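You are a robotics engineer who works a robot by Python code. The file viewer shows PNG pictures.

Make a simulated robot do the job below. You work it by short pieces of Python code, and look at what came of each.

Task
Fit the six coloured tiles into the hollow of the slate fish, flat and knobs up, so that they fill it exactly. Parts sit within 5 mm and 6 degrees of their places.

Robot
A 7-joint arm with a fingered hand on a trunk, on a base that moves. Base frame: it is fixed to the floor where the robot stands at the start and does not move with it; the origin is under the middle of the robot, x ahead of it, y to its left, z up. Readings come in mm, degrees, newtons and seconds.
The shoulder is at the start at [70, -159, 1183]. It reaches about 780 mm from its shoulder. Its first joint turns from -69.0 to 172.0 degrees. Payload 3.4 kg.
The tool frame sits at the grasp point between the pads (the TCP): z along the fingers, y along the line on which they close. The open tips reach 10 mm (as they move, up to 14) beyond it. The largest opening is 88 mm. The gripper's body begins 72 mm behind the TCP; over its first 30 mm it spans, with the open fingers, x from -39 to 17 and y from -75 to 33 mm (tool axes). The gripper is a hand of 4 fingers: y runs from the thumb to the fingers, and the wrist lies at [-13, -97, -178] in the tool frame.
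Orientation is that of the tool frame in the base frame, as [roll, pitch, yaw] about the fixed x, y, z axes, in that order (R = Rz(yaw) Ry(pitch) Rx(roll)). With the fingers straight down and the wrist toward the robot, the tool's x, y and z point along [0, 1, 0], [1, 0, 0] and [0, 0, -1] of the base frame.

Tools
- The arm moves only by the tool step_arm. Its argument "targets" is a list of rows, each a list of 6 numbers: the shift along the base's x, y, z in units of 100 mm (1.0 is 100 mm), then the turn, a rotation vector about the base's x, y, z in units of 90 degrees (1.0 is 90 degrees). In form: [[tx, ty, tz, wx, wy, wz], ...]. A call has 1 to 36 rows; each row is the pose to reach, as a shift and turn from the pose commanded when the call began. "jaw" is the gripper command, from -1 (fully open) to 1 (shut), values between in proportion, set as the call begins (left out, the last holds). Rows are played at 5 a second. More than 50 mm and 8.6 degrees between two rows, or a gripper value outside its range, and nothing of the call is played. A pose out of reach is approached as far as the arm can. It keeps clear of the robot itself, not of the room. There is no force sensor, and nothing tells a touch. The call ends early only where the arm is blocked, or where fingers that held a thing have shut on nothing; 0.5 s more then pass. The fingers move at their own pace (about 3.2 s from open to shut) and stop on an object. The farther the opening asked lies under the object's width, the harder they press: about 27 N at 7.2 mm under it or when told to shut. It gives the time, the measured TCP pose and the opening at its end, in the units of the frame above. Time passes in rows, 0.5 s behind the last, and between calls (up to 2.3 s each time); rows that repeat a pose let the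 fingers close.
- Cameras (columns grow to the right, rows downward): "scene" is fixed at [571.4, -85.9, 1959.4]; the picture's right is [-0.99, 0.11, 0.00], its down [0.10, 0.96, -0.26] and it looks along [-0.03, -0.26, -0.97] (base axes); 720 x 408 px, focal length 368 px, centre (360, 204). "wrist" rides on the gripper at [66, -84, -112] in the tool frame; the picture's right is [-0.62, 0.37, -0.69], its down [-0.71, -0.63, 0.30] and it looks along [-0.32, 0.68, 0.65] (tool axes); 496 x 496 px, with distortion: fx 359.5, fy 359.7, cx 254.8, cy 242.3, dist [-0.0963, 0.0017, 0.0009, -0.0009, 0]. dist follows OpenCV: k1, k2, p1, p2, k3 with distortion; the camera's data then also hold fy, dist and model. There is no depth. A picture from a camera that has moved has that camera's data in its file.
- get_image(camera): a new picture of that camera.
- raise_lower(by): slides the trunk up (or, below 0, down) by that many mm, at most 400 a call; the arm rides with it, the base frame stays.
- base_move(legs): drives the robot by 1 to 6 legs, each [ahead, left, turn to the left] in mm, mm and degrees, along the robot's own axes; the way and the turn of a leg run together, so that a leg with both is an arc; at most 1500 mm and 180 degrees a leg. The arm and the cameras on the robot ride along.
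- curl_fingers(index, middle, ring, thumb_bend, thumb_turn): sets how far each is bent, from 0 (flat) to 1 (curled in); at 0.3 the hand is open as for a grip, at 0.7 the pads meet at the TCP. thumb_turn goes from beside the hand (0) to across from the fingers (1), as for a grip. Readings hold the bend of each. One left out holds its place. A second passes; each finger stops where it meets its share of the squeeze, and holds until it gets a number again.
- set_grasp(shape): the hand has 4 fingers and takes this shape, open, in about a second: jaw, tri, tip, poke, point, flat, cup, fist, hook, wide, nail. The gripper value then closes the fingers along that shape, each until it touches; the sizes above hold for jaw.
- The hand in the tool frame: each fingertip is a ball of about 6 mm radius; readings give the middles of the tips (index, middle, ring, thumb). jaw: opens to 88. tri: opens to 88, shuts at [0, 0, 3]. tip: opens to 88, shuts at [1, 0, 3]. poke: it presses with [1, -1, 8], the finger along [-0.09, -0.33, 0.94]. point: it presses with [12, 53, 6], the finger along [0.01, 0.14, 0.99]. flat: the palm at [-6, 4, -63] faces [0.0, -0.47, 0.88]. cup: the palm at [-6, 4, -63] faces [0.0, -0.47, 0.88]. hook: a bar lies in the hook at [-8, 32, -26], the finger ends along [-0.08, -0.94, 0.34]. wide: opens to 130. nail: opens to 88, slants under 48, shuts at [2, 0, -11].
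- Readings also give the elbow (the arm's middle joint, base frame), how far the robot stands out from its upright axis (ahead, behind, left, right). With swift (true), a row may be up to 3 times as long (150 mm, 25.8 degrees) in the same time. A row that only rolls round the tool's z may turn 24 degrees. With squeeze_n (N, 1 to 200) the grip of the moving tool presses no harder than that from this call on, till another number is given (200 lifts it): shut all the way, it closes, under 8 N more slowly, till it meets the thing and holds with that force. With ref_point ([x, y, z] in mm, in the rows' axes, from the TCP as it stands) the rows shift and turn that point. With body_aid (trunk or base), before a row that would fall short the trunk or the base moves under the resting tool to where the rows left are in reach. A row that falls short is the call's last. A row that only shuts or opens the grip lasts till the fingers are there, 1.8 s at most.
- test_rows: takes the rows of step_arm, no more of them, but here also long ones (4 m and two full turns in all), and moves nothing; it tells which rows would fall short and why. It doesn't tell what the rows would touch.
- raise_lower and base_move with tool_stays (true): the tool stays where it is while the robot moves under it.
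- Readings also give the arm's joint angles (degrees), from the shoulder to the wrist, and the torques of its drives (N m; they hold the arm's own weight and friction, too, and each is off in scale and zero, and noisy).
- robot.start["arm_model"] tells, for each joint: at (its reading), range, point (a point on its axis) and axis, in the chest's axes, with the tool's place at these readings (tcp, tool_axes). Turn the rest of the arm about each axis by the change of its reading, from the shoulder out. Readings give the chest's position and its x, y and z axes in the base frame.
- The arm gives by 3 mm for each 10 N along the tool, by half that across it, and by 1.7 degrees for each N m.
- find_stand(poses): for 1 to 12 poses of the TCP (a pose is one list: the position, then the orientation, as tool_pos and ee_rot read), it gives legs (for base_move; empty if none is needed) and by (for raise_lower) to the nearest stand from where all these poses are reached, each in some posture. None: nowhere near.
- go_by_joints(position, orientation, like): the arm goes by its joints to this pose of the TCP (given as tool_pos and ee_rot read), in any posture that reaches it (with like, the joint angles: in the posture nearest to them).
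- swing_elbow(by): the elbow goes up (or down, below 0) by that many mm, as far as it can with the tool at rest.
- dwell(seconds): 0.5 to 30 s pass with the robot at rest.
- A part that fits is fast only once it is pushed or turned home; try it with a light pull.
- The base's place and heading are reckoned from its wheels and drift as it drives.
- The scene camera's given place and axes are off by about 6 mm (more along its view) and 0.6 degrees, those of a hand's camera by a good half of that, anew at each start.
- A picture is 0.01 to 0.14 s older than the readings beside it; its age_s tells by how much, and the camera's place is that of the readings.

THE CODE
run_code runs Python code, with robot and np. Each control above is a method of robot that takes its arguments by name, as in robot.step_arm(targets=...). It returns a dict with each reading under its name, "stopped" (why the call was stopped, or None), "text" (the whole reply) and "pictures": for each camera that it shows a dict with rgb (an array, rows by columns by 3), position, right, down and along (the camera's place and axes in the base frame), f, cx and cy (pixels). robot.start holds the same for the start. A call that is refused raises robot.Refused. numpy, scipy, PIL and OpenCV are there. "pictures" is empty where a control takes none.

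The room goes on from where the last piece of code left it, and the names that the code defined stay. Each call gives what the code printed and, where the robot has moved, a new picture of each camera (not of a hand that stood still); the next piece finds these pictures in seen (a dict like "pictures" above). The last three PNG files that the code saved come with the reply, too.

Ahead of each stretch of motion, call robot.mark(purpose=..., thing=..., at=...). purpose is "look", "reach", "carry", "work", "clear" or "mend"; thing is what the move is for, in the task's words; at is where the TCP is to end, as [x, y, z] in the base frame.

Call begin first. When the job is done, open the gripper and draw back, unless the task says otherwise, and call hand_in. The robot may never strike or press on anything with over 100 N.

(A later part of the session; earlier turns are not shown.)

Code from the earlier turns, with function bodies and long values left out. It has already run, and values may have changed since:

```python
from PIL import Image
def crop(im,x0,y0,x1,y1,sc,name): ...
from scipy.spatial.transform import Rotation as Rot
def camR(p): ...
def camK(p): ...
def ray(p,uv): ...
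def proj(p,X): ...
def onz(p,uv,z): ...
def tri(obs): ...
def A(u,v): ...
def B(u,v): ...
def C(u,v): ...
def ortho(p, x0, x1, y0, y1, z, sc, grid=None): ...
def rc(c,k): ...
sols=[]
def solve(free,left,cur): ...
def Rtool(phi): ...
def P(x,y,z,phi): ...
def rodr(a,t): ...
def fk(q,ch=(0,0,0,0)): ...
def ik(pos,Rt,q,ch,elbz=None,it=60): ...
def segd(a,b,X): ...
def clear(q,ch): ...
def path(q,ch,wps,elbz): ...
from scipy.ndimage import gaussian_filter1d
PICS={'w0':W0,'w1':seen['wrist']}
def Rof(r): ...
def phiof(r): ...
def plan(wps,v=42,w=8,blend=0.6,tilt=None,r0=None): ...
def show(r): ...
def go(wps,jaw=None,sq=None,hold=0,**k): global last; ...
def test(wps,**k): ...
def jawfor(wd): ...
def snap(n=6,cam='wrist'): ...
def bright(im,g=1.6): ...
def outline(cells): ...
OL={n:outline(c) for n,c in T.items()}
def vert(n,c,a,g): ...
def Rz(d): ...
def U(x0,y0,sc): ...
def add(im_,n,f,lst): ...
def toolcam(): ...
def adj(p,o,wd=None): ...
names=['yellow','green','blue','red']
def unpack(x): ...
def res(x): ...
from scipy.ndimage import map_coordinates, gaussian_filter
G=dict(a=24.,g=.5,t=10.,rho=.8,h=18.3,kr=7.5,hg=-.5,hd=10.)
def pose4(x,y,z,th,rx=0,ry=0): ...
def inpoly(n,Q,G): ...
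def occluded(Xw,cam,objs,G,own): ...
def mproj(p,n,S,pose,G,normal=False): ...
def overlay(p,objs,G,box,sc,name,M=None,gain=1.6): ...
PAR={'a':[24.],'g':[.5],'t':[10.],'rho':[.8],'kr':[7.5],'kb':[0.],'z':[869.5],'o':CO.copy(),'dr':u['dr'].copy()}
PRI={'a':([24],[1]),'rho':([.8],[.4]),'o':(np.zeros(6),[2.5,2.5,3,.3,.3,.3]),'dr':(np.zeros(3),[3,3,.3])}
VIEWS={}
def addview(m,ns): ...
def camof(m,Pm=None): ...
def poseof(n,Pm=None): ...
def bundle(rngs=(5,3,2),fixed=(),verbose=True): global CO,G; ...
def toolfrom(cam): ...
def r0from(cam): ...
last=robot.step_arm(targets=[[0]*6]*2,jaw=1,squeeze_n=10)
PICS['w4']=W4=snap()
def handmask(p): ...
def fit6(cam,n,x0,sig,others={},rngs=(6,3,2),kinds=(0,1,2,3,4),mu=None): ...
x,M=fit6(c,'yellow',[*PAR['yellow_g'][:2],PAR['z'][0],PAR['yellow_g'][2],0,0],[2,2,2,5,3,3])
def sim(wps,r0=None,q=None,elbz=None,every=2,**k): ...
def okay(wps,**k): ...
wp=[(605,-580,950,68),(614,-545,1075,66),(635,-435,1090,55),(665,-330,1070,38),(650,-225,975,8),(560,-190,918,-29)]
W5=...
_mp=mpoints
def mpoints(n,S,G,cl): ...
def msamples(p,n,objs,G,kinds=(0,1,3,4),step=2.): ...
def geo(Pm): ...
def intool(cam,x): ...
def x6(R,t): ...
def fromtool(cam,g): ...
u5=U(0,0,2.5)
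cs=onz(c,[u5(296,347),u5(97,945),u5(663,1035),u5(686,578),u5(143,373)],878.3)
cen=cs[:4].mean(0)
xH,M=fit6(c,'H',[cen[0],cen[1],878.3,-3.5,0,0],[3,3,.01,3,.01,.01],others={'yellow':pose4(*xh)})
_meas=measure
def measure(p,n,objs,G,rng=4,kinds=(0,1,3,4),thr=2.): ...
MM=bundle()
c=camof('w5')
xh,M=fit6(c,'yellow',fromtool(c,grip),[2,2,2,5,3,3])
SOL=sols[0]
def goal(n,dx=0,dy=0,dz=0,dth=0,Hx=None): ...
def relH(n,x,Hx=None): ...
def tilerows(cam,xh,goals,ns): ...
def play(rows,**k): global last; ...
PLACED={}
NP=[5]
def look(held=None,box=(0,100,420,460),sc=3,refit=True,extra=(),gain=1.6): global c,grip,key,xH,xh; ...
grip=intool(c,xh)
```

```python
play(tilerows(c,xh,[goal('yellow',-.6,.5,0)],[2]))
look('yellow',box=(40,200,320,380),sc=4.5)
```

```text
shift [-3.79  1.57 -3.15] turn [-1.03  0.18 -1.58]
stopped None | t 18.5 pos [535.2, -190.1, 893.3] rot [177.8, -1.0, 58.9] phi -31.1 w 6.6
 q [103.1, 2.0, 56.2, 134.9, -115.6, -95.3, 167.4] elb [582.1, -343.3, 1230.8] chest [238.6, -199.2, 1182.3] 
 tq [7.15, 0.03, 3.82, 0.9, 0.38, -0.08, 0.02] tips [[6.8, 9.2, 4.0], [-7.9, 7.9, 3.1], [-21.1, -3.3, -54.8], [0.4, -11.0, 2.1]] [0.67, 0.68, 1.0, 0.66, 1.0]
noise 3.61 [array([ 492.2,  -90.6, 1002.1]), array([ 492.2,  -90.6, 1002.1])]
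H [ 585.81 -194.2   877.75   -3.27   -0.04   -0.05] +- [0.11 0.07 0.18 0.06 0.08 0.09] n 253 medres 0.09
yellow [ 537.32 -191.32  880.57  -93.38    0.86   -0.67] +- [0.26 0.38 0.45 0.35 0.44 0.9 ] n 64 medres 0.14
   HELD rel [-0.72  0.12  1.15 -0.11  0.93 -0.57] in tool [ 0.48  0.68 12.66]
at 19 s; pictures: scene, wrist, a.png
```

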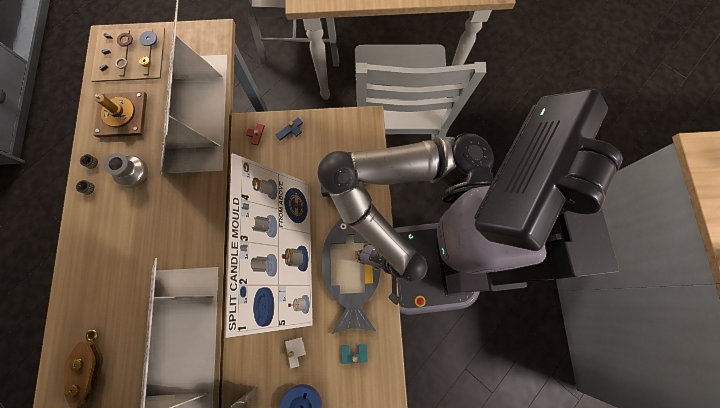

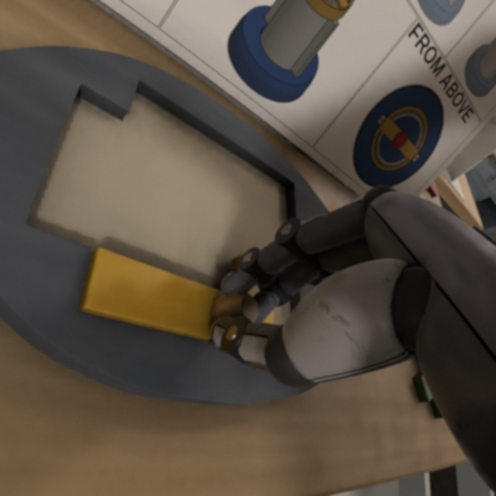

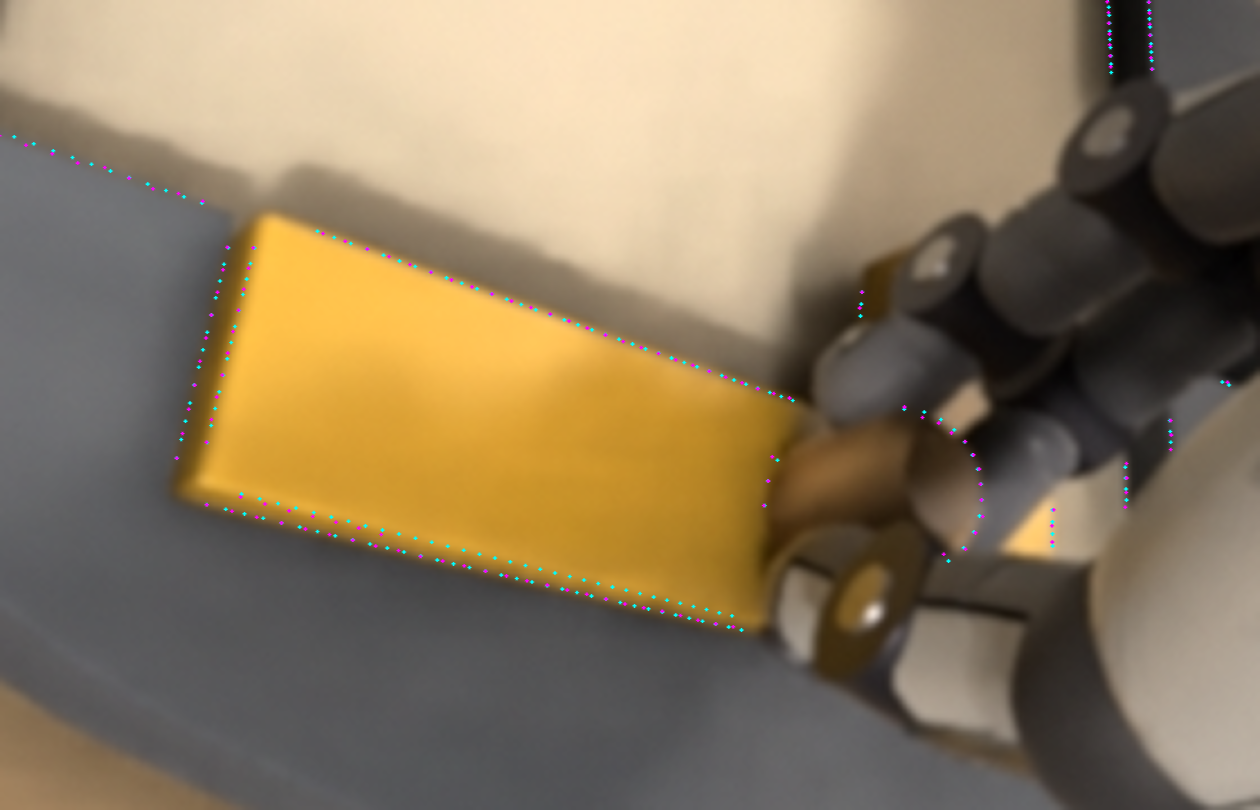

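```python
robot.mark(purpose='clear',thing='yellow tile',at=[536,-190,893])
play([[0,0,-.007,0,0,0]]*3,jaw=jawfor(30))
PLACED['yellow']=np.array([-.7,.1,0,0])
look(None,box=(40,200,320,380),sc=4.5)
wp=[(540,-190,935,-29),(650,-230,985,-10),(680,-335,1062,-5),(685,-440,1068,-10),(700,-560,1050,-20),(727,-648,950,-28),(729,-650,897,-28)]
sim(wp);okay(wp)
```

```text
stopped None | t 20.1 pos [533.8, -189.5, 891.2] rot [177.8, -0.9, 59.0] phi -31.0 w 30.0
 q [102.9, 1.7, 56.0, 134.6, -115.7, -95.2, 167.4] elb [580.6, -344.7, 1230.4] chest [238.2, -199.3, 1182.3] 
 tq [8.14, 0.94, 4.19, 0.67, 0.0, -0.41, 0.0] tips [[7.4, 20.5, 4.4], [-6.8, 20.5, 3.3], [-20.5, -6.2, -46.9], [0.1, -22.0, 3.5]] [0.56, 0.56, 0.95, 0.56, 1.0]
noise 2.81 [array([ 491.1,  -89.8, 1000.4]), array([ 491.1,  -89.8, 1000.4])]
H [ 585.45 -194.11  877.26   -3.4    -0.04    0.05] +- [0.11 0.07 0.16 0.06 0.07 0.09] n 272 medres 0.11
yellow [ 536.85 -191.16  879.08  -93.34   -0.2     0.08] +- [0.12 0.22 0.18 0.23 0.17 0.19] n 106 medres 0.32
   rel yellow [-0.84  0.07  0.06  0.06 -0.17  0.02]
0 [ 537. -190.  907.  -30.] [ 106.    5.   58.  136. -113.  -93.  163.] e0 marg 8 elb [ 583. -359. 1244.] clr [175. 137.]
2 [ 584. -206.  955.  -21.] [ 115.   19.   60.  139. -114.  -86.  143.] e0 marg 5 elb [ 561. -422. 1287.] clr [178. 116.]
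4 [ 647. -239.  991.  -10.] [ 123.   34.   56.  135. -117.  -74.  116.] e0 marg 9 elb [ 522. -493. 1303.] clr [148.  76.]
6 [ 670. -301. 1037.   -7.] [ 133.   51.   52.  135. -112.  -68.   93.] e0 marg 9 elb [ 461. -559. 1302.] clr [113.  76.]
8 [ 682. -374. 1064.   -7.] [ 140.   67.   48.  132. -108.  -69.   73.] e0 marg 12 elb [ 404. -605. 1271.] clr [83. 76.]
10 [ 687. -454. 1065.  -11.] [ 145.   81.   45.  128. -110.  -72.   59.] e0 marg 16 elb [ 360. -629. 1223.] clr [80. 70.]
12 [ 697. -533. 1053.  -18.] [ 145.   90.   44.  120. -113.  -73.   50.] e0 marg 24 elb [ 336. -636. 1189.] clr [111.  94.]
14 [ 711. -597. 1008.  -23.] [ 142.   91.   40.  110. -117.  -65.   48.] e0 marg 28 elb [ 331. -636. 1179.] clr [ 91. 135.]
16 [ 726. -643.  944.  -28.] [ 134.   86.   32.   98. -118.  -49.   52.] e0 marg 36 elb [ 350. -634. 1191.] clr [ 89. 109.]
18 [ 729. -650.  897.  -28.] [ 126.   80.   29.   94. -120.  -39.   60.] e0 marg 44 elb [ 372. -629. 1200.] clr [85. 95.]
19 every row is in reach
at 20 s; pictures: scene, wrist, a.png
```

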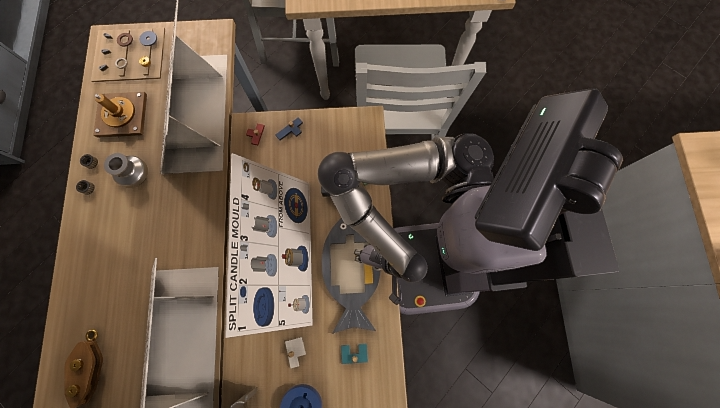

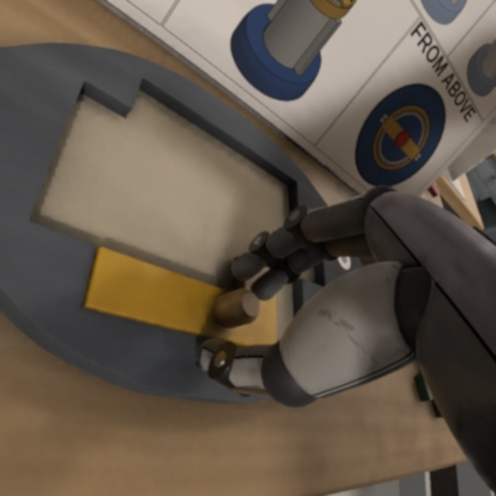

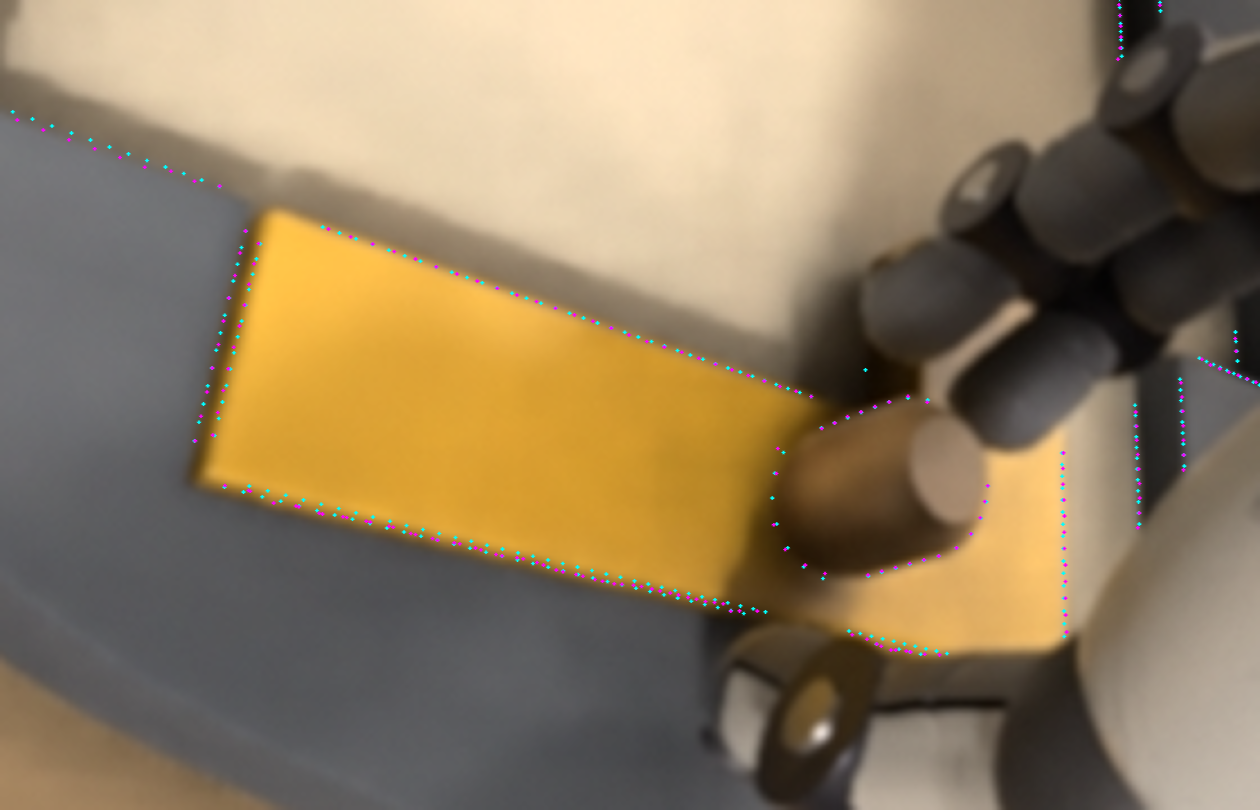

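```python
PLACED['yellow']=np.array([-.8,.1,0,0.05])
b=PAR['blue'];ZG=PAR['z'][0]+12.5
wp=[(535,-190,940,-30),(650,-230,990,-10),(680,-335,1065,-5),(685,-440,1072,-10),(702,-560,1052,-20),(b[0],b[1],950,-25),(b[0],b[1],ZG+2.5,-25)]
if okay(wp,r0=r0from(c)):
    robot.mark(purpose='reach',thing='blue tile',at=[b[0],b[1],ZG])
    go(wp,r0=r0from(c),jaw=jawfor(33))
def lookpick(n,box=(60,170,360,450),sc=4,held=False,rngs=(8,4,2)):
    global c,xh,key,grip
    NP[0]+=1;key='w%d'%NP[0];PICS[key]=p=snap();p['mask']=handmask(p);p['held']=n if held else None;c=camof(key)
    v=PAR[n];x0=xh if held else [v[0],v[1],PAR['z'][0],v[2],0,0]
    xh,M=fit6(c,n,x0,[2,2,1,3,2,2] if held else [3,3,1,3,.15,.15],rngs=rngs);grip=intool(c,xh);print('knob base in tool',grip[1])
    overlay(c,{n:pose4(*xh)},G,box,sc,'a.png',[M])
lookpick('blue')
```

```text
19 every row is in reach
stopped None | t 24.5 pos [728.2, -651.1, 884.2] rot [179.9, 0.3, 64.6] phi -25.4 w 31.8
 q [124.5, 78.8, 27.7, 92.8, -120.8, -35.3, 59.4] elb [374.3, -632.6, 1201.4] chest [236.9, -201.3, 1182.8] 
 tq [6.09, -6.27, 6.0, -0.99, 0.06, 0.29, -0.02] tips [[7.1, 21.6, 4.0], [-7.8, 21.7, 3.2], [-20.5, -6.2, -46.9], [-0.1, -23.0, 2.6]] [0.55, 0.55, 0.95, 0.56, 1.0]
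noise 1.29 [array([ 680.1, -556.5,  996.3]), array([ 680.1, -556.5,  996.3])]
blue [ 728.83 -652.36  870.73   34.67   -0.02    0.01] +- [0.12 0.15 0.24 0.16 0.14 0.14] n 143 medres 0.23
knob base in tool [ 0.61  0.01 14.71]
at 25 s; pictures: scene, wrist, a.png
```

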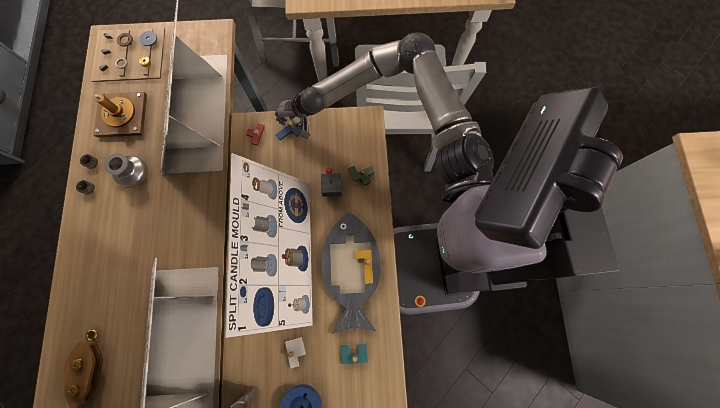

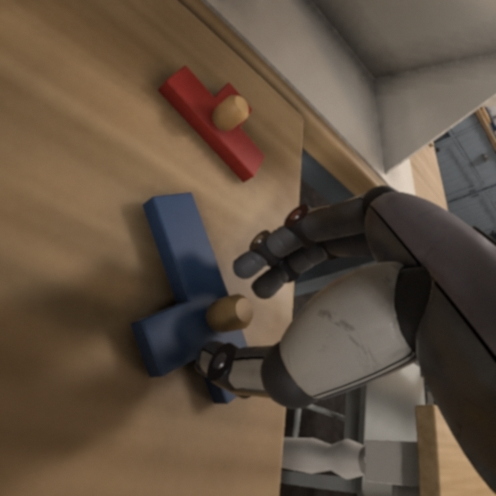

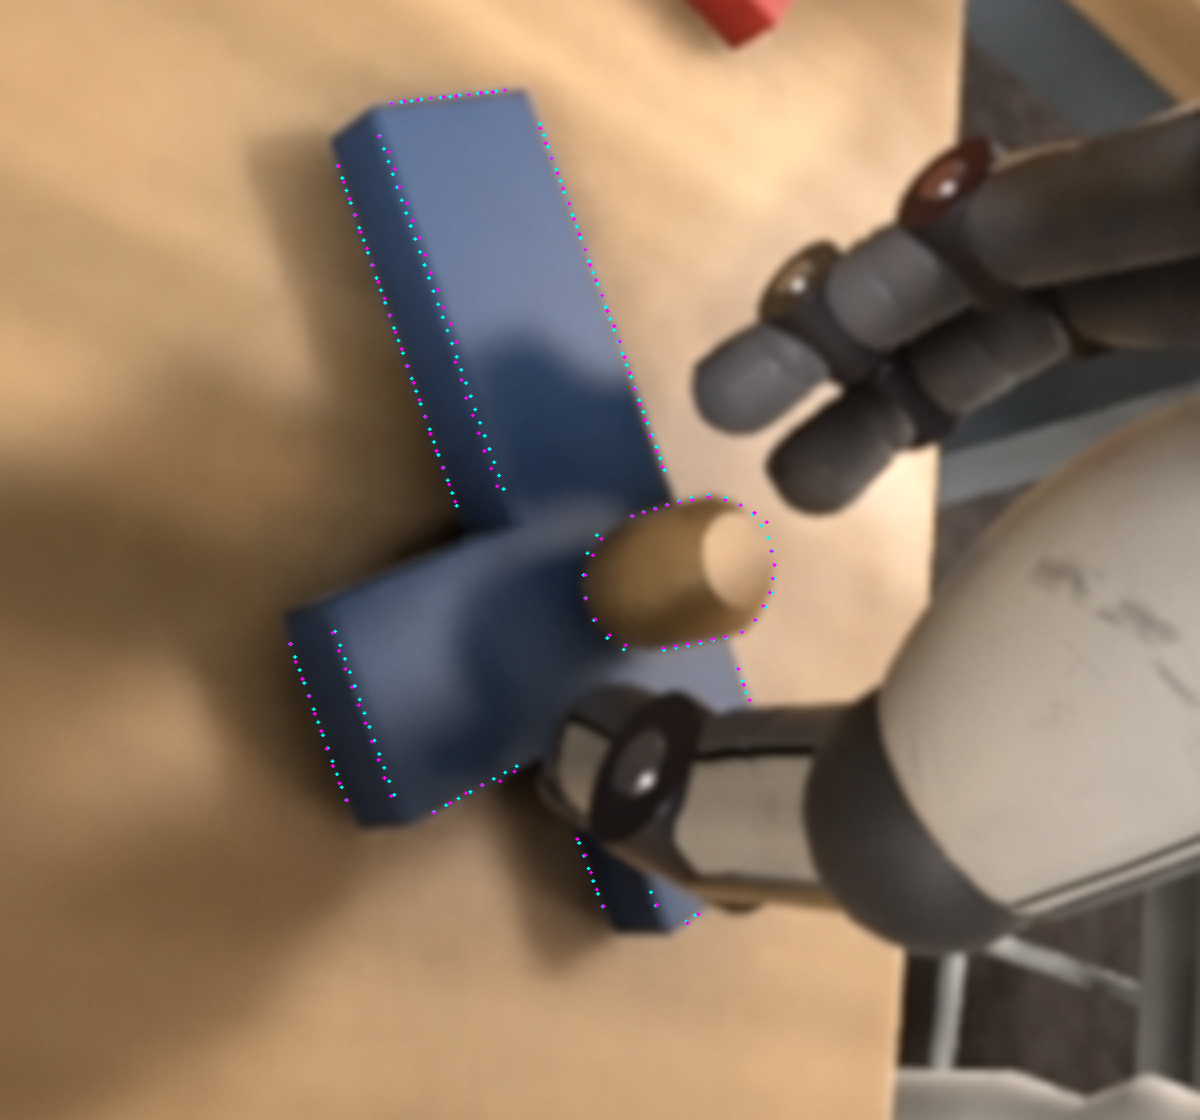

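```python
kb=key
def closeon(target=(0.1,0.5,12.8)):
    R,t=toolfrom(c);d=R@(grip[1]-np.array(target));print('shift',d)
    play([list(d/100)+[0,0,0]]*2,jaw=1,squeeze_n=10)
closeon()
lookpick('blue',held=True,rngs=(5,3,2))
addview(kb,['blue','red'])
g=goal('blue');print(g)
ph=phiof(r0from(c))+(g[3]-xh[3])%360
wp=[(729,-650,950,-25),(715,-580,1078,0),(685,-440,1092,45),(645,-320,1078,88),(595,-240,985,ph-2),(g[0],g[1],940,ph),(g[0],g[1],915,ph)]
sim(wp);okay(wp)
```

```text
shift [-0.22  0.66 -1.92]
stopped None | t 25.5 pos [728.2, -649.6, 882.4] rot [179.9, 0.4, 64.7] phi -25.3 w 7.9
 q [124.2, 78.7, 27.7, 92.9, -121.3, -35.1, 60.1] elb [374.3, -632.6, 1201.4] chest [237.0, -201.2, 1182.8] 
 tq [6.74, -5.39, 5.63, -0.81, 0.03, 0.17, 0.03] tips [[8.2, 9.2, 3.9], [-7.1, 9.9, 3.3], [-20.5, -6.2, -46.9], [-0.2, -14.1, 3.1]] [0.65, 0.66, 0.95, 0.64, 1.0]
noise 1.67 [array([ 679.5, -555.8,  993.8]), array([ 679.5, -555.8,  993.8])]
blue [ 727.46 -652.42  870.21   34.75   -0.2    -0.16] +- [0.1  0.15 0.2  0.23 0.45 0.35] n 145 medres 0.15
knob base in tool [-0.51 -0.26 12.62]
[ 582.24 -241.69  879.11  176.67    0.      0.  ]
0 [ 728. -650.  899.  -25.] [ 127.   80.   28.   94. -119.  -37.   56.] e0 marg 43 elb [ 369. -631. 1200.] clr [ 85. 100.]
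2 [ 726. -637.  971.  -21.] [ 140.   88.   32.   99. -112.  -51.   40.] e0 marg 30 elb [ 341. -637. 1189.] clr [100. 127.]
4 [ 719. -599. 1042.   -7.] [ 148.   91.   39.  104. -102.  -62.   22.] e0 marg 22 elb [ 332. -638. 1184.] clr [127. 133.]
6 [ 709. -553. 1080.    9.] [151.  89.  42. 107. -91. -66.   9.] e0 marg 19 elb [ 335. -637. 1193.] clr [149.  99.]
8 [ 699. -505. 1086.   24.] [151.  87.  42. 110. -82. -64.  -2.] e0 marg 19 elb [ 340. -636. 1202.] clr [116.  74.]
10 [ 688. -456. 1090.   40.] [150.  83.  42. 112. -71. -62. -15.] e0 marg 20 elb [ 352. -633. 1221.] clr [96. 79.]
12 [ 675. -411. 1089.   55.] [146.  77.  43. 113. -60. -60. -28.] e0 marg 24 elb [ 368. -626. 1240.] clr [90. 95.]
14 [ 661. -368. 1084.   71.] [142.  71.  46. 114. -51. -59. -41.] e0 marg 28 elb [ 390. -616. 1258.] clr [101. 111.]
16 [ 645. -324. 1074.   87.] [136.  64.  50. 115. -43. -59. -53.] e0 marg 29 elb [ 419. -599. 1273.] clr [119. 128.]
18 [ 618. -277. 1029.  102.] [127.  56.  52. 118. -41. -55. -65.] e0 marg 26 elb [ 456. -579. 1273.] clr [110. 136.]
20 [ 590. -242.  963.  115.] [116.  48.  52. 119. -44. -48. -74.] e0 marg 25 elb [ 496. -552. 1257.] clr [ 81. 132.]
22 [ 582. -242.  915.  117.] [110.  46.  49. 118. -47. -43. -77.] e0 marg 26 elb [ 510. -545. 1237.] clr [ 61. 114.]
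23 every row is in reach
at 26 s; pictures: scene, wrist, a.png
```

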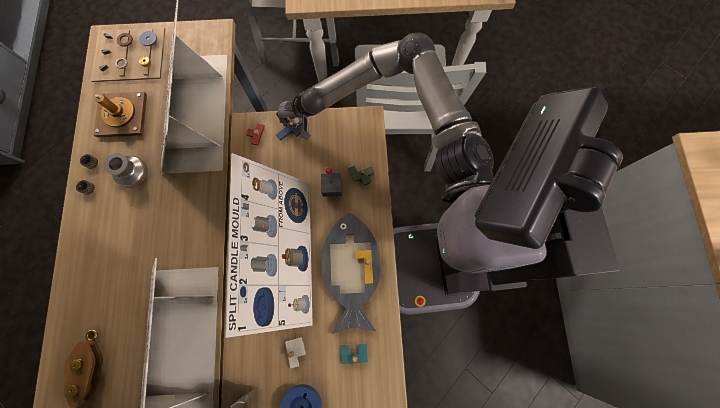

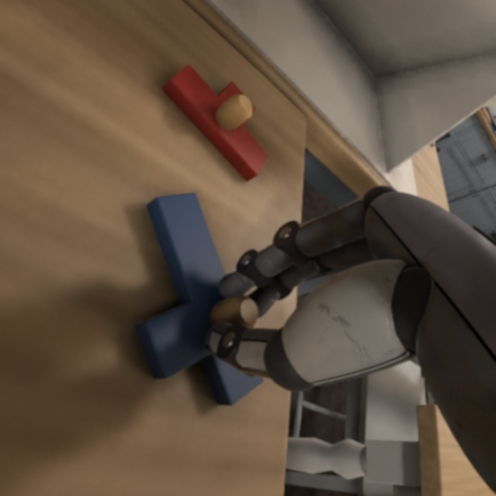

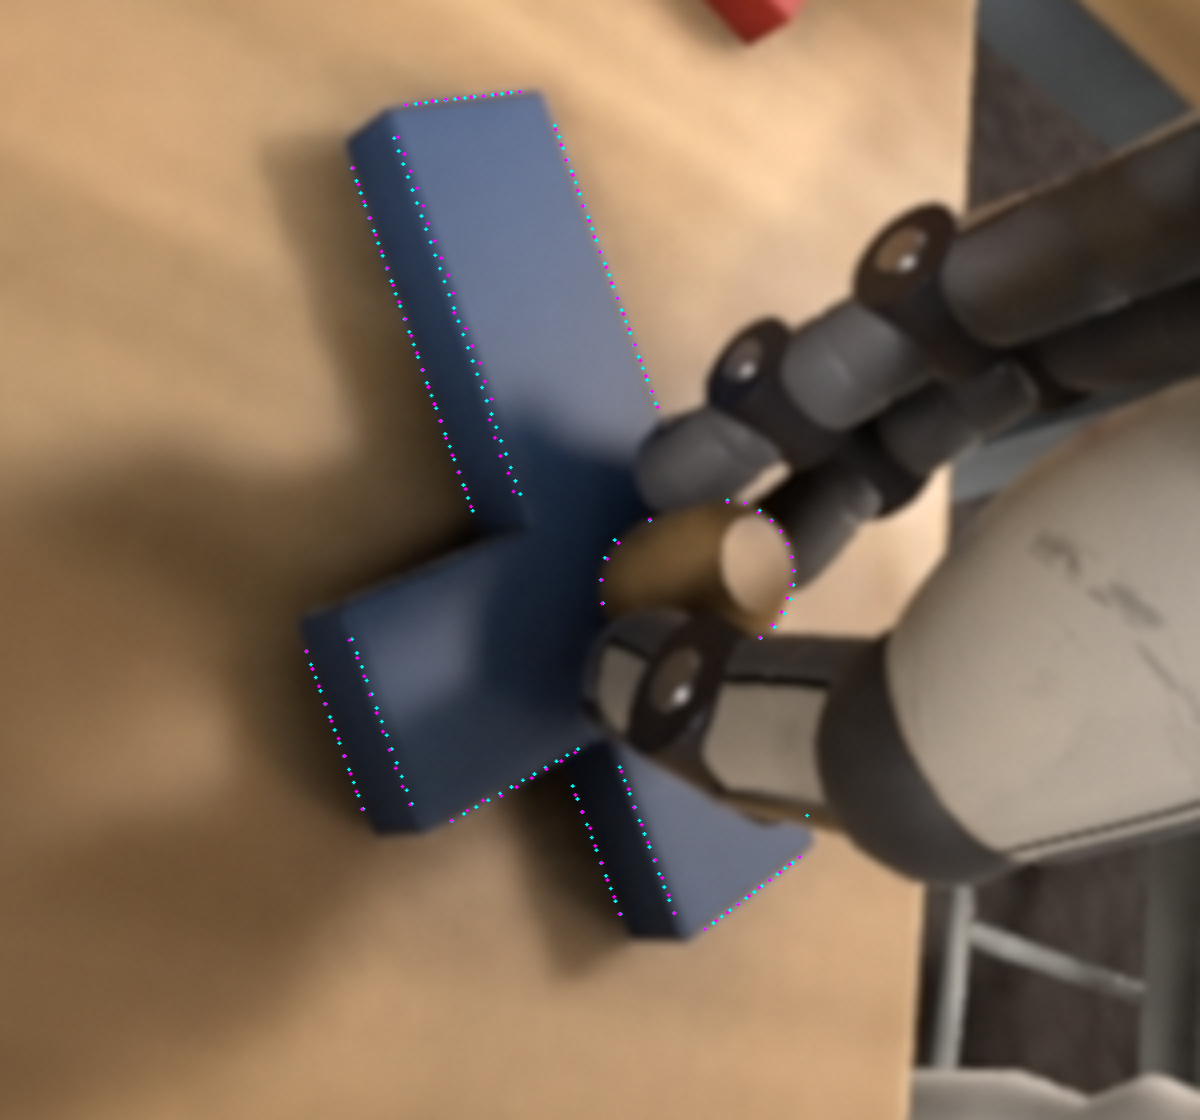

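```python
wp[-1]=(g[0],g[1],912,ph)
robot.mark(purpose='carry',thing='blue tile',at=[g[0],g[1],892])
go(wp,r0=r0from(c))
look('blue',box=(40,100,400,496),sc=3.2)
```

```text
stopped None | t 30.9 pos [582.2, -237.2, 914.2] rot [179.8, -0.2, -153.3] phi 116.7 w 6.0
 q [106.7, 46.6, 52.6, 117.5, -50.0, -44.4, -74.8] elb [510.2, -546.3, 1227.8] chest [236.8, -200.8, 1183.8] 
 tq [9.19, -0.68, 5.18, 0.16, 0.4, 0.15, 0.09] tips [[8.0, 6.1, 3.7], [-7.9, 9.0, 2.9], [-20.7, -3.3, -55.6], [-0.8, -11.7, 1.8]] [0.69, 0.68, 1.0, 0.65, 1.0]
noise 5.42 [array([ 562.9, -343.3, 1024.2]), array([ 562.9, -343.3, 1024.2])]
H [ 584.83 -192.56  877.21   -3.34   -0.01    0.08] +- [0.19 0.25 0.39 0.1  0.13 0.13] n 130 medres 0.19
blue [ 584.69 -236.89  900.81  177.61   -0.06   -1.59] +- [0.1  0.17 0.22 0.23 0.58 0.28] n 143 medres 0.31
   HELD rel [ 2.4   3.58 21.87  0.96  0.05 -1.67] in tool [-1.72 -0.12 12.34]
yellow [ 536.7  -189.36  879.01  -93.25    0.09    0.07] +- [0.11 0.28 0.19 0.23 0.15 0.19] n 72 medres 0.12
   rel yellow [-0.39  0.39  0.02  0.09  0.1  -0.  ]
at 31 s; pictures: scene, wrist, a.png
```

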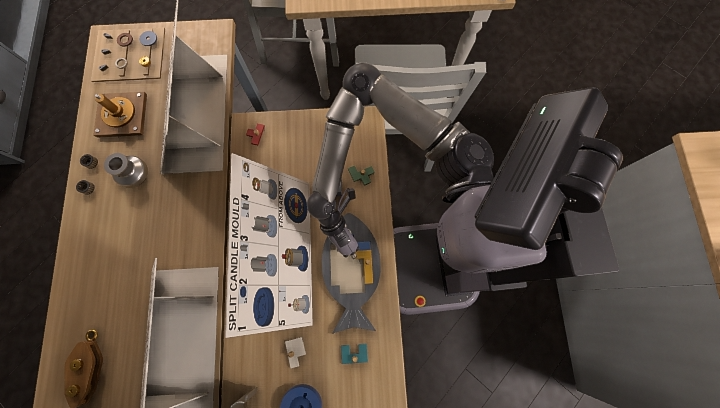

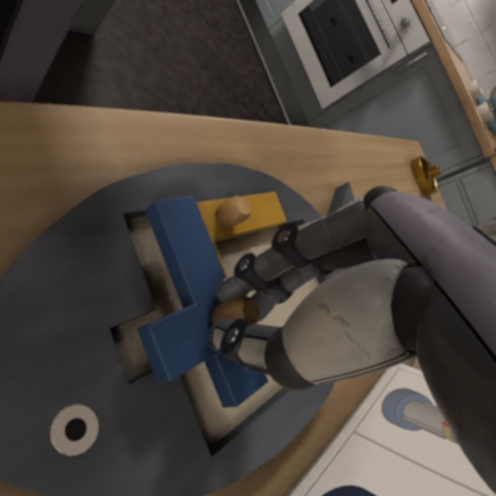

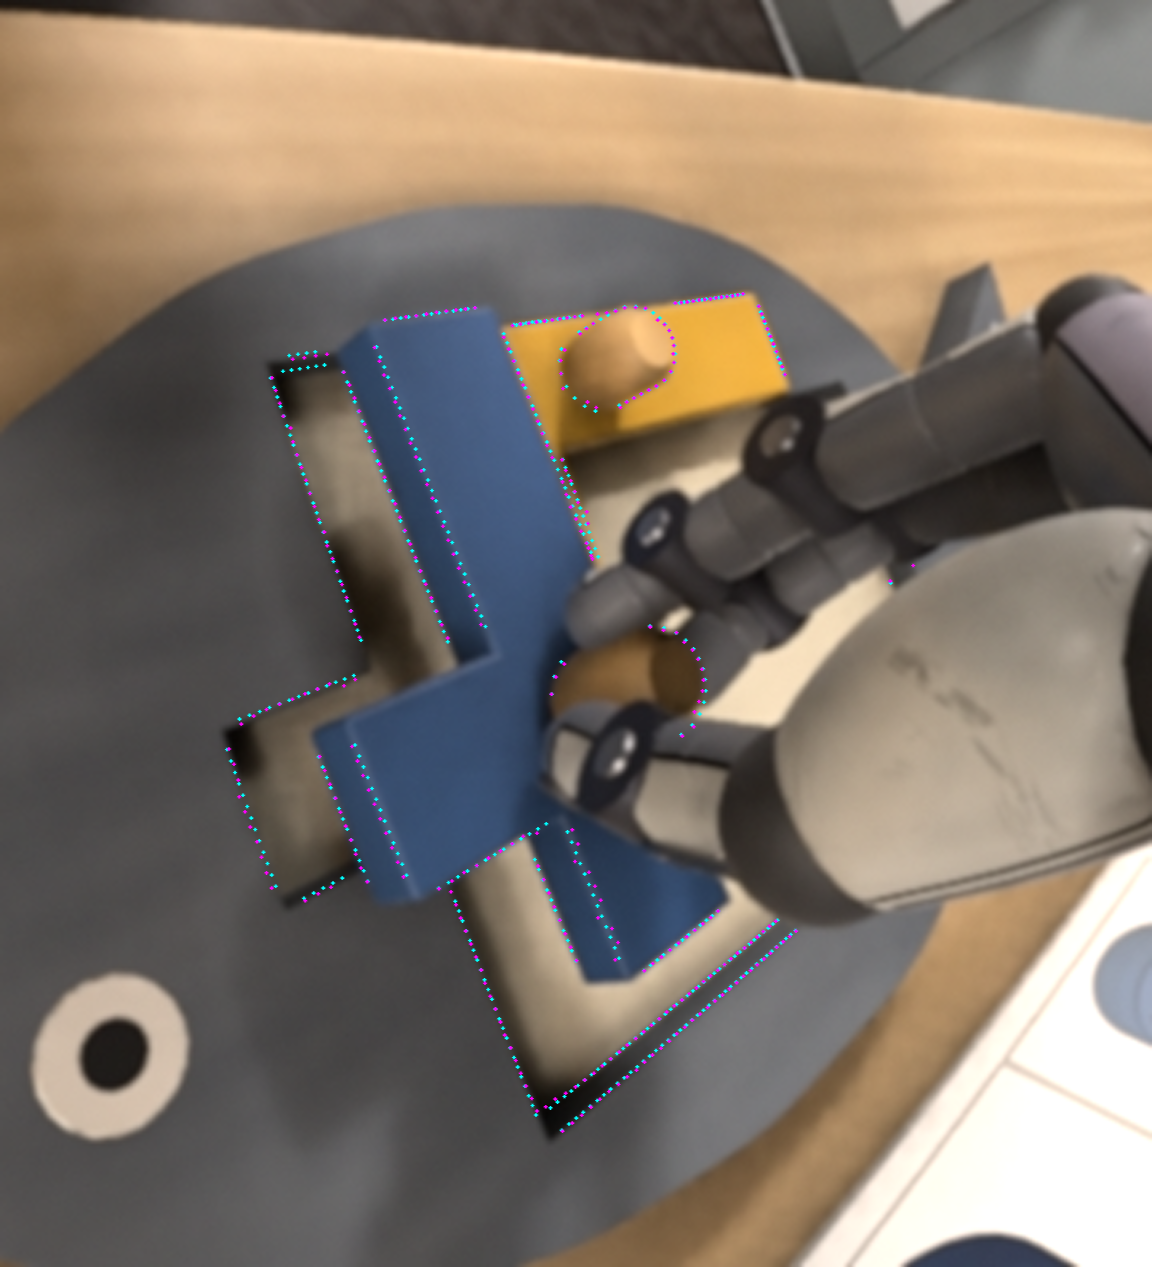

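```python
PLACED['yellow']=np.array([-.6,.25,0,0.07])
play(tilerows(c,xh,[goal('blue',0,0,16),goal('blue',0,0,11)],[2,1]))
look('blue',box=(80,150,330,460),sc=4)
```

```text
shift [ -2.11  -4.8  -10.66] turn [ 0.08  1.59 -0.94]
stopped None | t 32.0 pos [580.4, -243.5, 902.3] rot [178.8, -1.3, -154.1] phi 115.9 w 6.0
 q [104.9, 47.2, 51.9, 116.5, -49.5, -44.1, -76.2] elb [510.2, -548.7, 1219.7] chest [236.8, -200.8, 1183.8] 
 tq [8.48, -1.33, 5.36, 0.29, 0.36, 0.16, 0.02] tips [[8.0, 6.1, 3.7], [-7.9, 9.0, 2.9], [-20.7, -3.3, -55.6], [-0.8, -11.7, 1.8]] [0.69, 0.68, 1.0, 0.65, 1.0]
noise 1.19 [array([ 562.2, -349.3, 1014.4]), array([ 562.2, -349.3, 1014.4])]
H [ 585.41 -192.58  878.1    -3.2    -0.02   -0.06] +- [0.43 0.5  0.74 0.12 0.15 0.13] n 105 medres 0.23
blue [ 582.24 -242.56  890.99  176.89   -0.43   -0.05] +- [0.1  0.17 0.23 0.24 0.56 0.3 ] n 145 medres 0.38
   HELD rel [-0.36 -2.23 11.15  0.09 -0.41 -0.02] in tool [-1.75 -0.11 12.32]
yellow [ 536.59 -188.2   879.9   -93.11    0.14   -0.03] +- [0.09 0.32 0.19 0.2  0.16 0.19] n 71 medres 0.10
   rel yellow [-1.14  1.65  0.13  0.09  0.16  0.03]
at 32 s; pictures: scene, wrist, a.png
```

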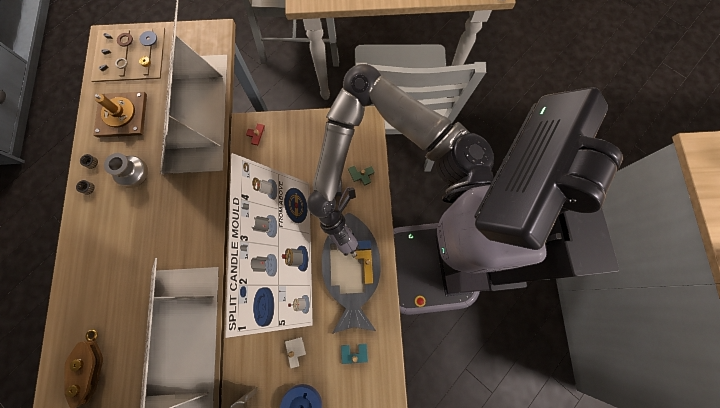

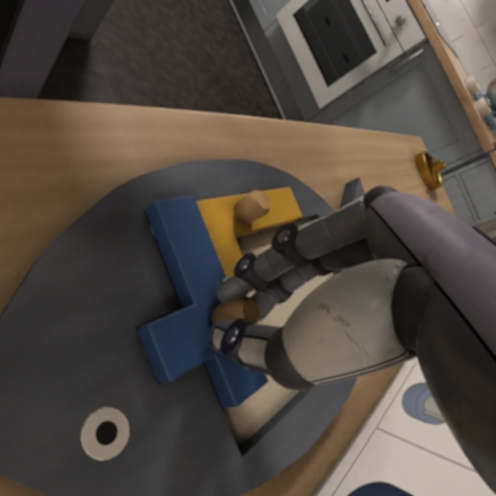

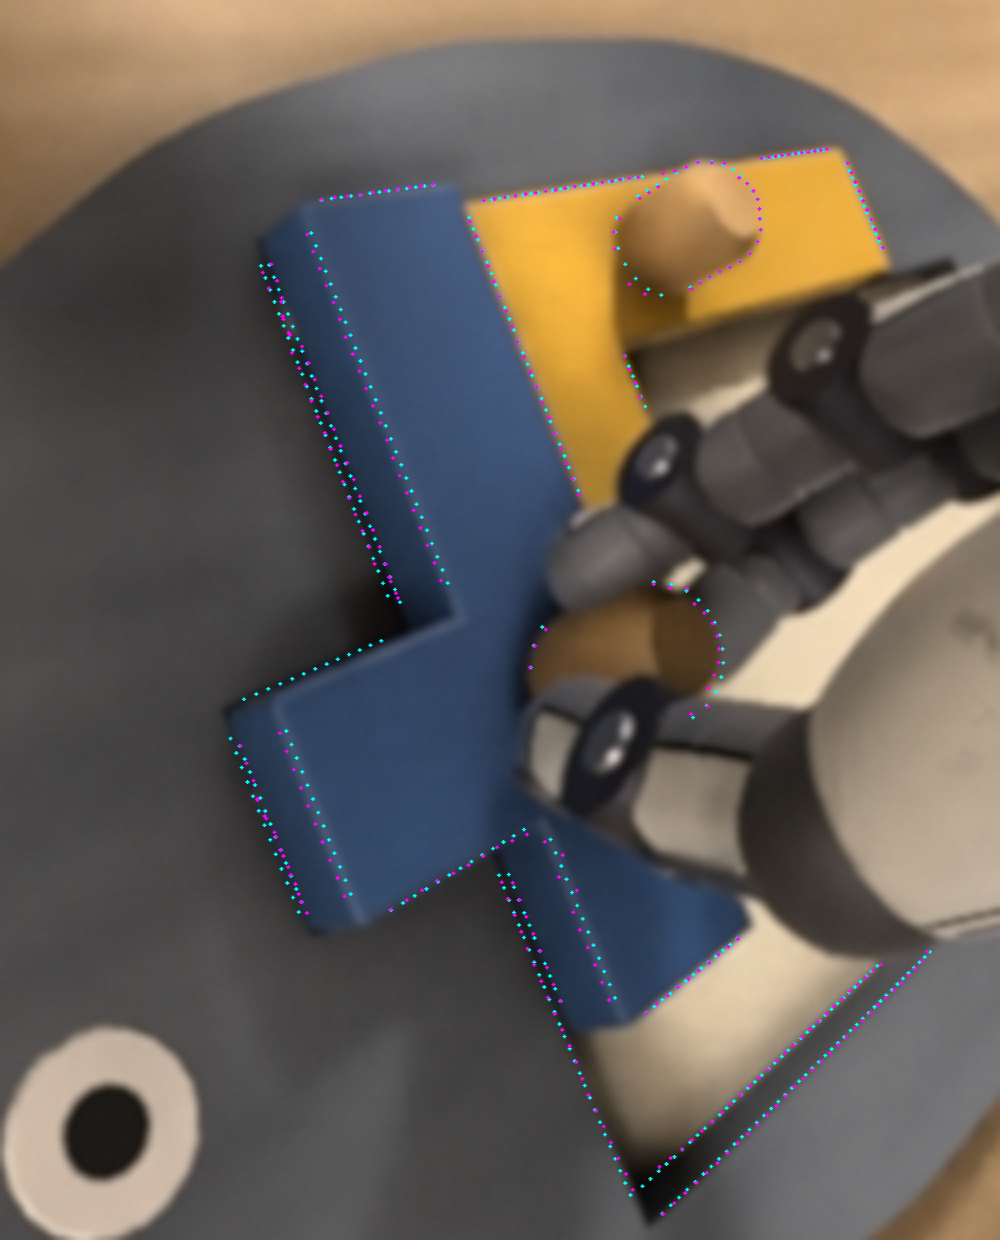

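```python
def edgesearch(p,uv,N,rng,thr=2.):
    I=p.get('rgbf',p['rgb']).astype(float);ts=np.arange(-rng-2,rng+2.01,.25);pr=0
    for sh in(-1,0,1):
        Q=uv[:,None]+N[:,None]*ts[None,:,None]+sh*np.c_[N[:,1],-N[:,0]][:,None]
        pr=pr+np.stack([map_coordinates(I[...,k],[Q[...,1],Q[...,0]],order=1,mode='nearest') for k in range(3)],-1)/3
    gr=np.linalg.norm(gaussian_filter1d(pr,2.5,axis=1,order=1),axis=2)*4
    pk=(gr>=np.roll(gr,1,1))&(gr>=np.roll(gr,-1,1))&(np.abs(ts)<=rng)
    sc=gr*pk*np.exp(-.5*(ts/rng)**2);i=np.clip(sc.argmax(1),1,len(ts)-2);j=np.arange(len(uv))
    a_,b_,c_=gr[j,i-1],gr[j,i],gr[j,i+1];off=ts[i]+.25*np.clip(.5*(a_-c_)/(a_-2*b_+c_-1e-9),-1,1)
    return uv+N*off[:,None],sc.max(1)>thr
def orthoH(key,Hp,sc=3,z=0):
    p=dict(camof(key));R,t=Hp;p['position']=R.T@(p['position']-t)
    for k in('right','down','along'):p[k]=R.T@p[k]
    p['rgb']=bright(p['rgb']);return ortho(p,-100,100,-170,130,z,sc,20)
print(key)
o=np.vstack([np.hstack([orthoH('w5',poseof('H'),2.5),orthoH('w11',PICS['w11']['objs']['H'],2.5)]),np.hstack([orthoH('w8',PICS['w8']['objs']['H'],2.5),orthoH('w12',PICS['w12']['objs']['H'],2.5)])])
Image.fromarray(o).save('b.png')
crop(bright(PICS[key]['rgbf'],2.5),120,185,260,400,6,'a.png')
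```

```text
w12
at 32 s; pictures: b.png, a.png
```

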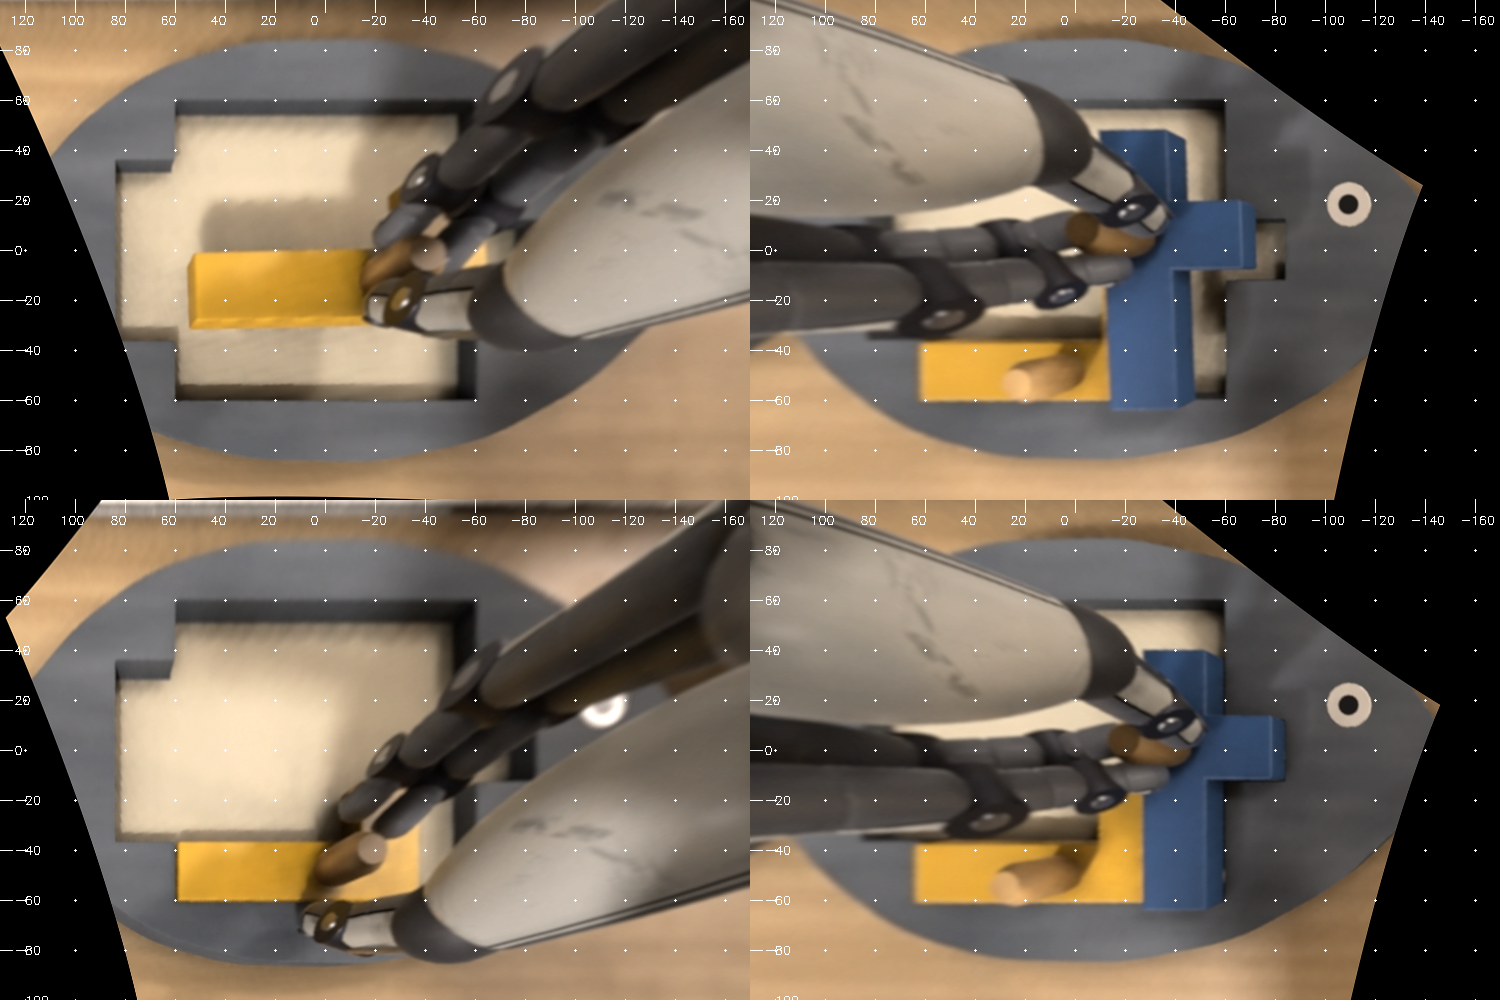

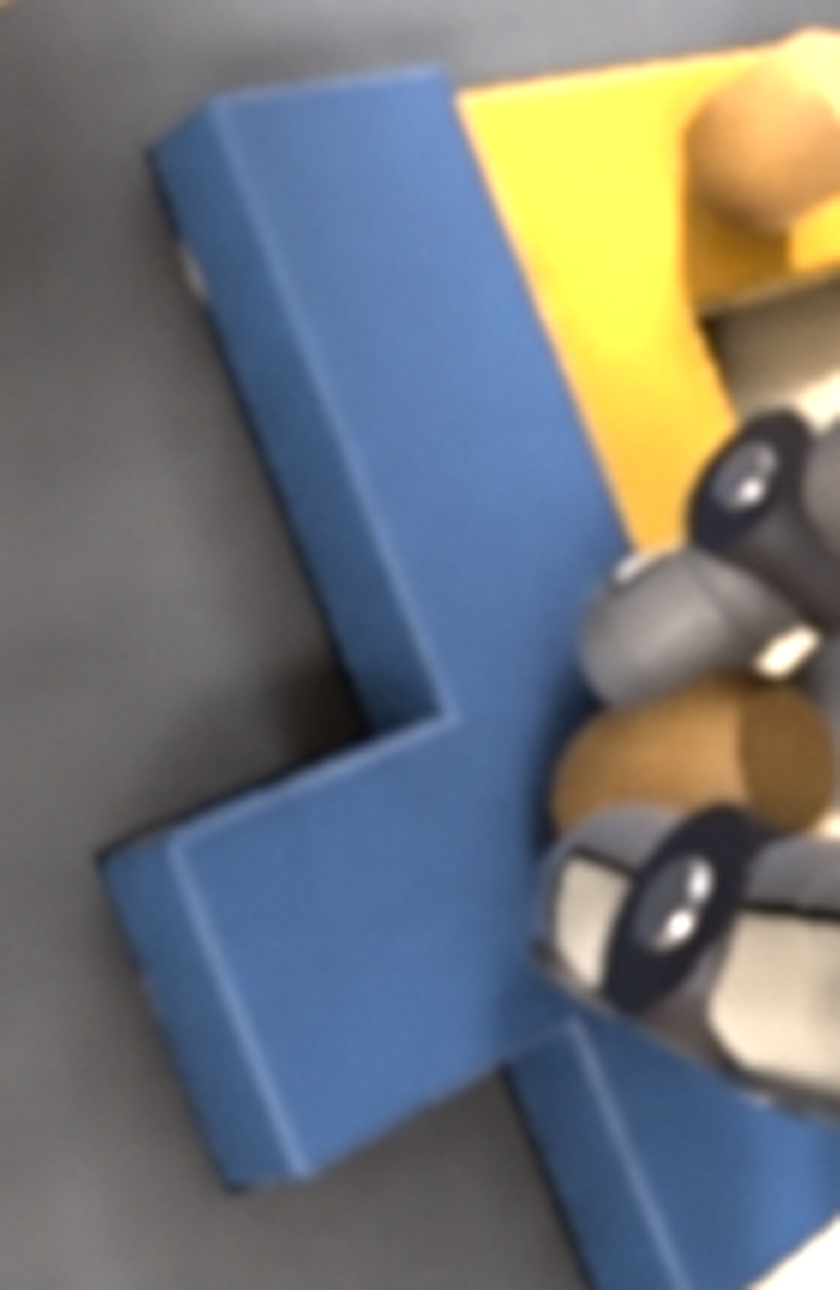

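```python
# which intensity scale makes edges symmetric?
p=camof('w11');RH,tH=PICS['w11']['objs']['H'];an=np.linspace(0,2*np.pi,60,endpoint=False)
ec=np.array([18.2,-109.6,0]);dirs=np.c_[np.cos(an),np.sin(an),0*an]
def pn(p,X,D,pose):
    R,t=pose;uv=proj(p,X@R.T+t);d=proj(p,(X+.3*D)@R.T+t)-uv;d/=np.linalg.norm(d,axis=1,keepdims=True);return uv,np.c_[-d[:,1],d[:,0]]
tang=np.c_[-np.sin(an),np.cos(an),0*an]
uv,N=pn(p,ec+4*dirs,tang,(RH,tH));e,ok=edgesearch(p,uv,N,3)
ts=np.arange(-5,5.1,.5);Q=e[:,None]+N[:,None]*ts[None,:,None];pr=map_coordinates(p['rgbf'][...,1],[Q[...,1],Q[...,0]],order=1).mean(0)
print(pr);print(np.diff(pr));print(np.diff((pr/255)**2.2*255))
```

```text
[ 17.32  17.33  17.28  17.12  16.89  16.9   18.45  23.4   33.19  47.73  64.81  81.9   96.65 107.34 113.9  117.21 118.44 118.64 118.65 118.69 118.72]
[ 0.01 -0.05 -0.16 -0.24  0.01  1.55  4.95  9.79 14.54 17.08 17.1  14.74 10.69  6.57  3.31  1.22  0.2   0.01  0.04  0.04]
[ 0.   -0.   -0.01 -0.02  0.    0.14  0.54  1.54  3.52  6.13  8.44  9.21  7.83  5.3   2.82  1.07  0.18  0.01  0.03  0.03]
at 32 s; pictures: none, as the robot has not moved
```

```python
tm=(ts[1:]+ts[:-1])/2
for gm in(1,1.3,1.6,1.9,2.2):
    d=np.clip(np.diff((pr/255)**gm),0,None);d/=d.sum();m=d@tm;v=d@(tm-m)**2;print(gm,round(m,2),round(v**.5,2),round(d@(tm-m)**3/v**1.5,3))
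d=np.clip(np.diff(((pr/255+.055)/1.055)**2.4),0,None);d/=d.sum();m=d@tm;v=d@(tm-m)**2;print('srgb',round(m,2),round(v**.5,2),round(d@(tm-m)**3/v**1.5,3))
# eye radii from two scales
for gm in(1,1.6,2.2):
    q=dict(p);q['rgbf']=(p['rgbf']/90)**gm*90/gm
    out=[]
    for rr in(4,8.7):
        uv,N=pn(q,ec+rr*dirs,tang,(RH,tH));e,ok=edgesearch(q,uv,N,3);X=(onz(q,e,tH[2])-tH)@RH;cc=X.mean(0);out+=[cc[:2],np.linalg.norm(X-cc,axis=1).mean()]
    print(gm,out)
```

```text
1 0.12 1.1 0.177
1.3 0.28 1.08 0.103
1.6 0.42 1.05 0.048
1.9 0.55 1.03 0.011
2.2 0.66 1.0 -0.01
srgb 0.64 1.02 -0.038
1 [array([  18.34, -109.39]), np.float64(3.877461699048795), array([  18.34, -109.51]), np.float64(8.81442100223956)]
1.6 [array([  18.34, -109.39]), np.float64(4.005754688720602), array([  18.34, -109.51]), np.float64(8.746681833236424)]
2.2 [array([  18.35, -109.39]), np.float64(4.096049834798415), array([  18.34, -109.51]), np.float64(8.684926071987844)]
at 32 s; pictures: none, as the robot has not moved
```

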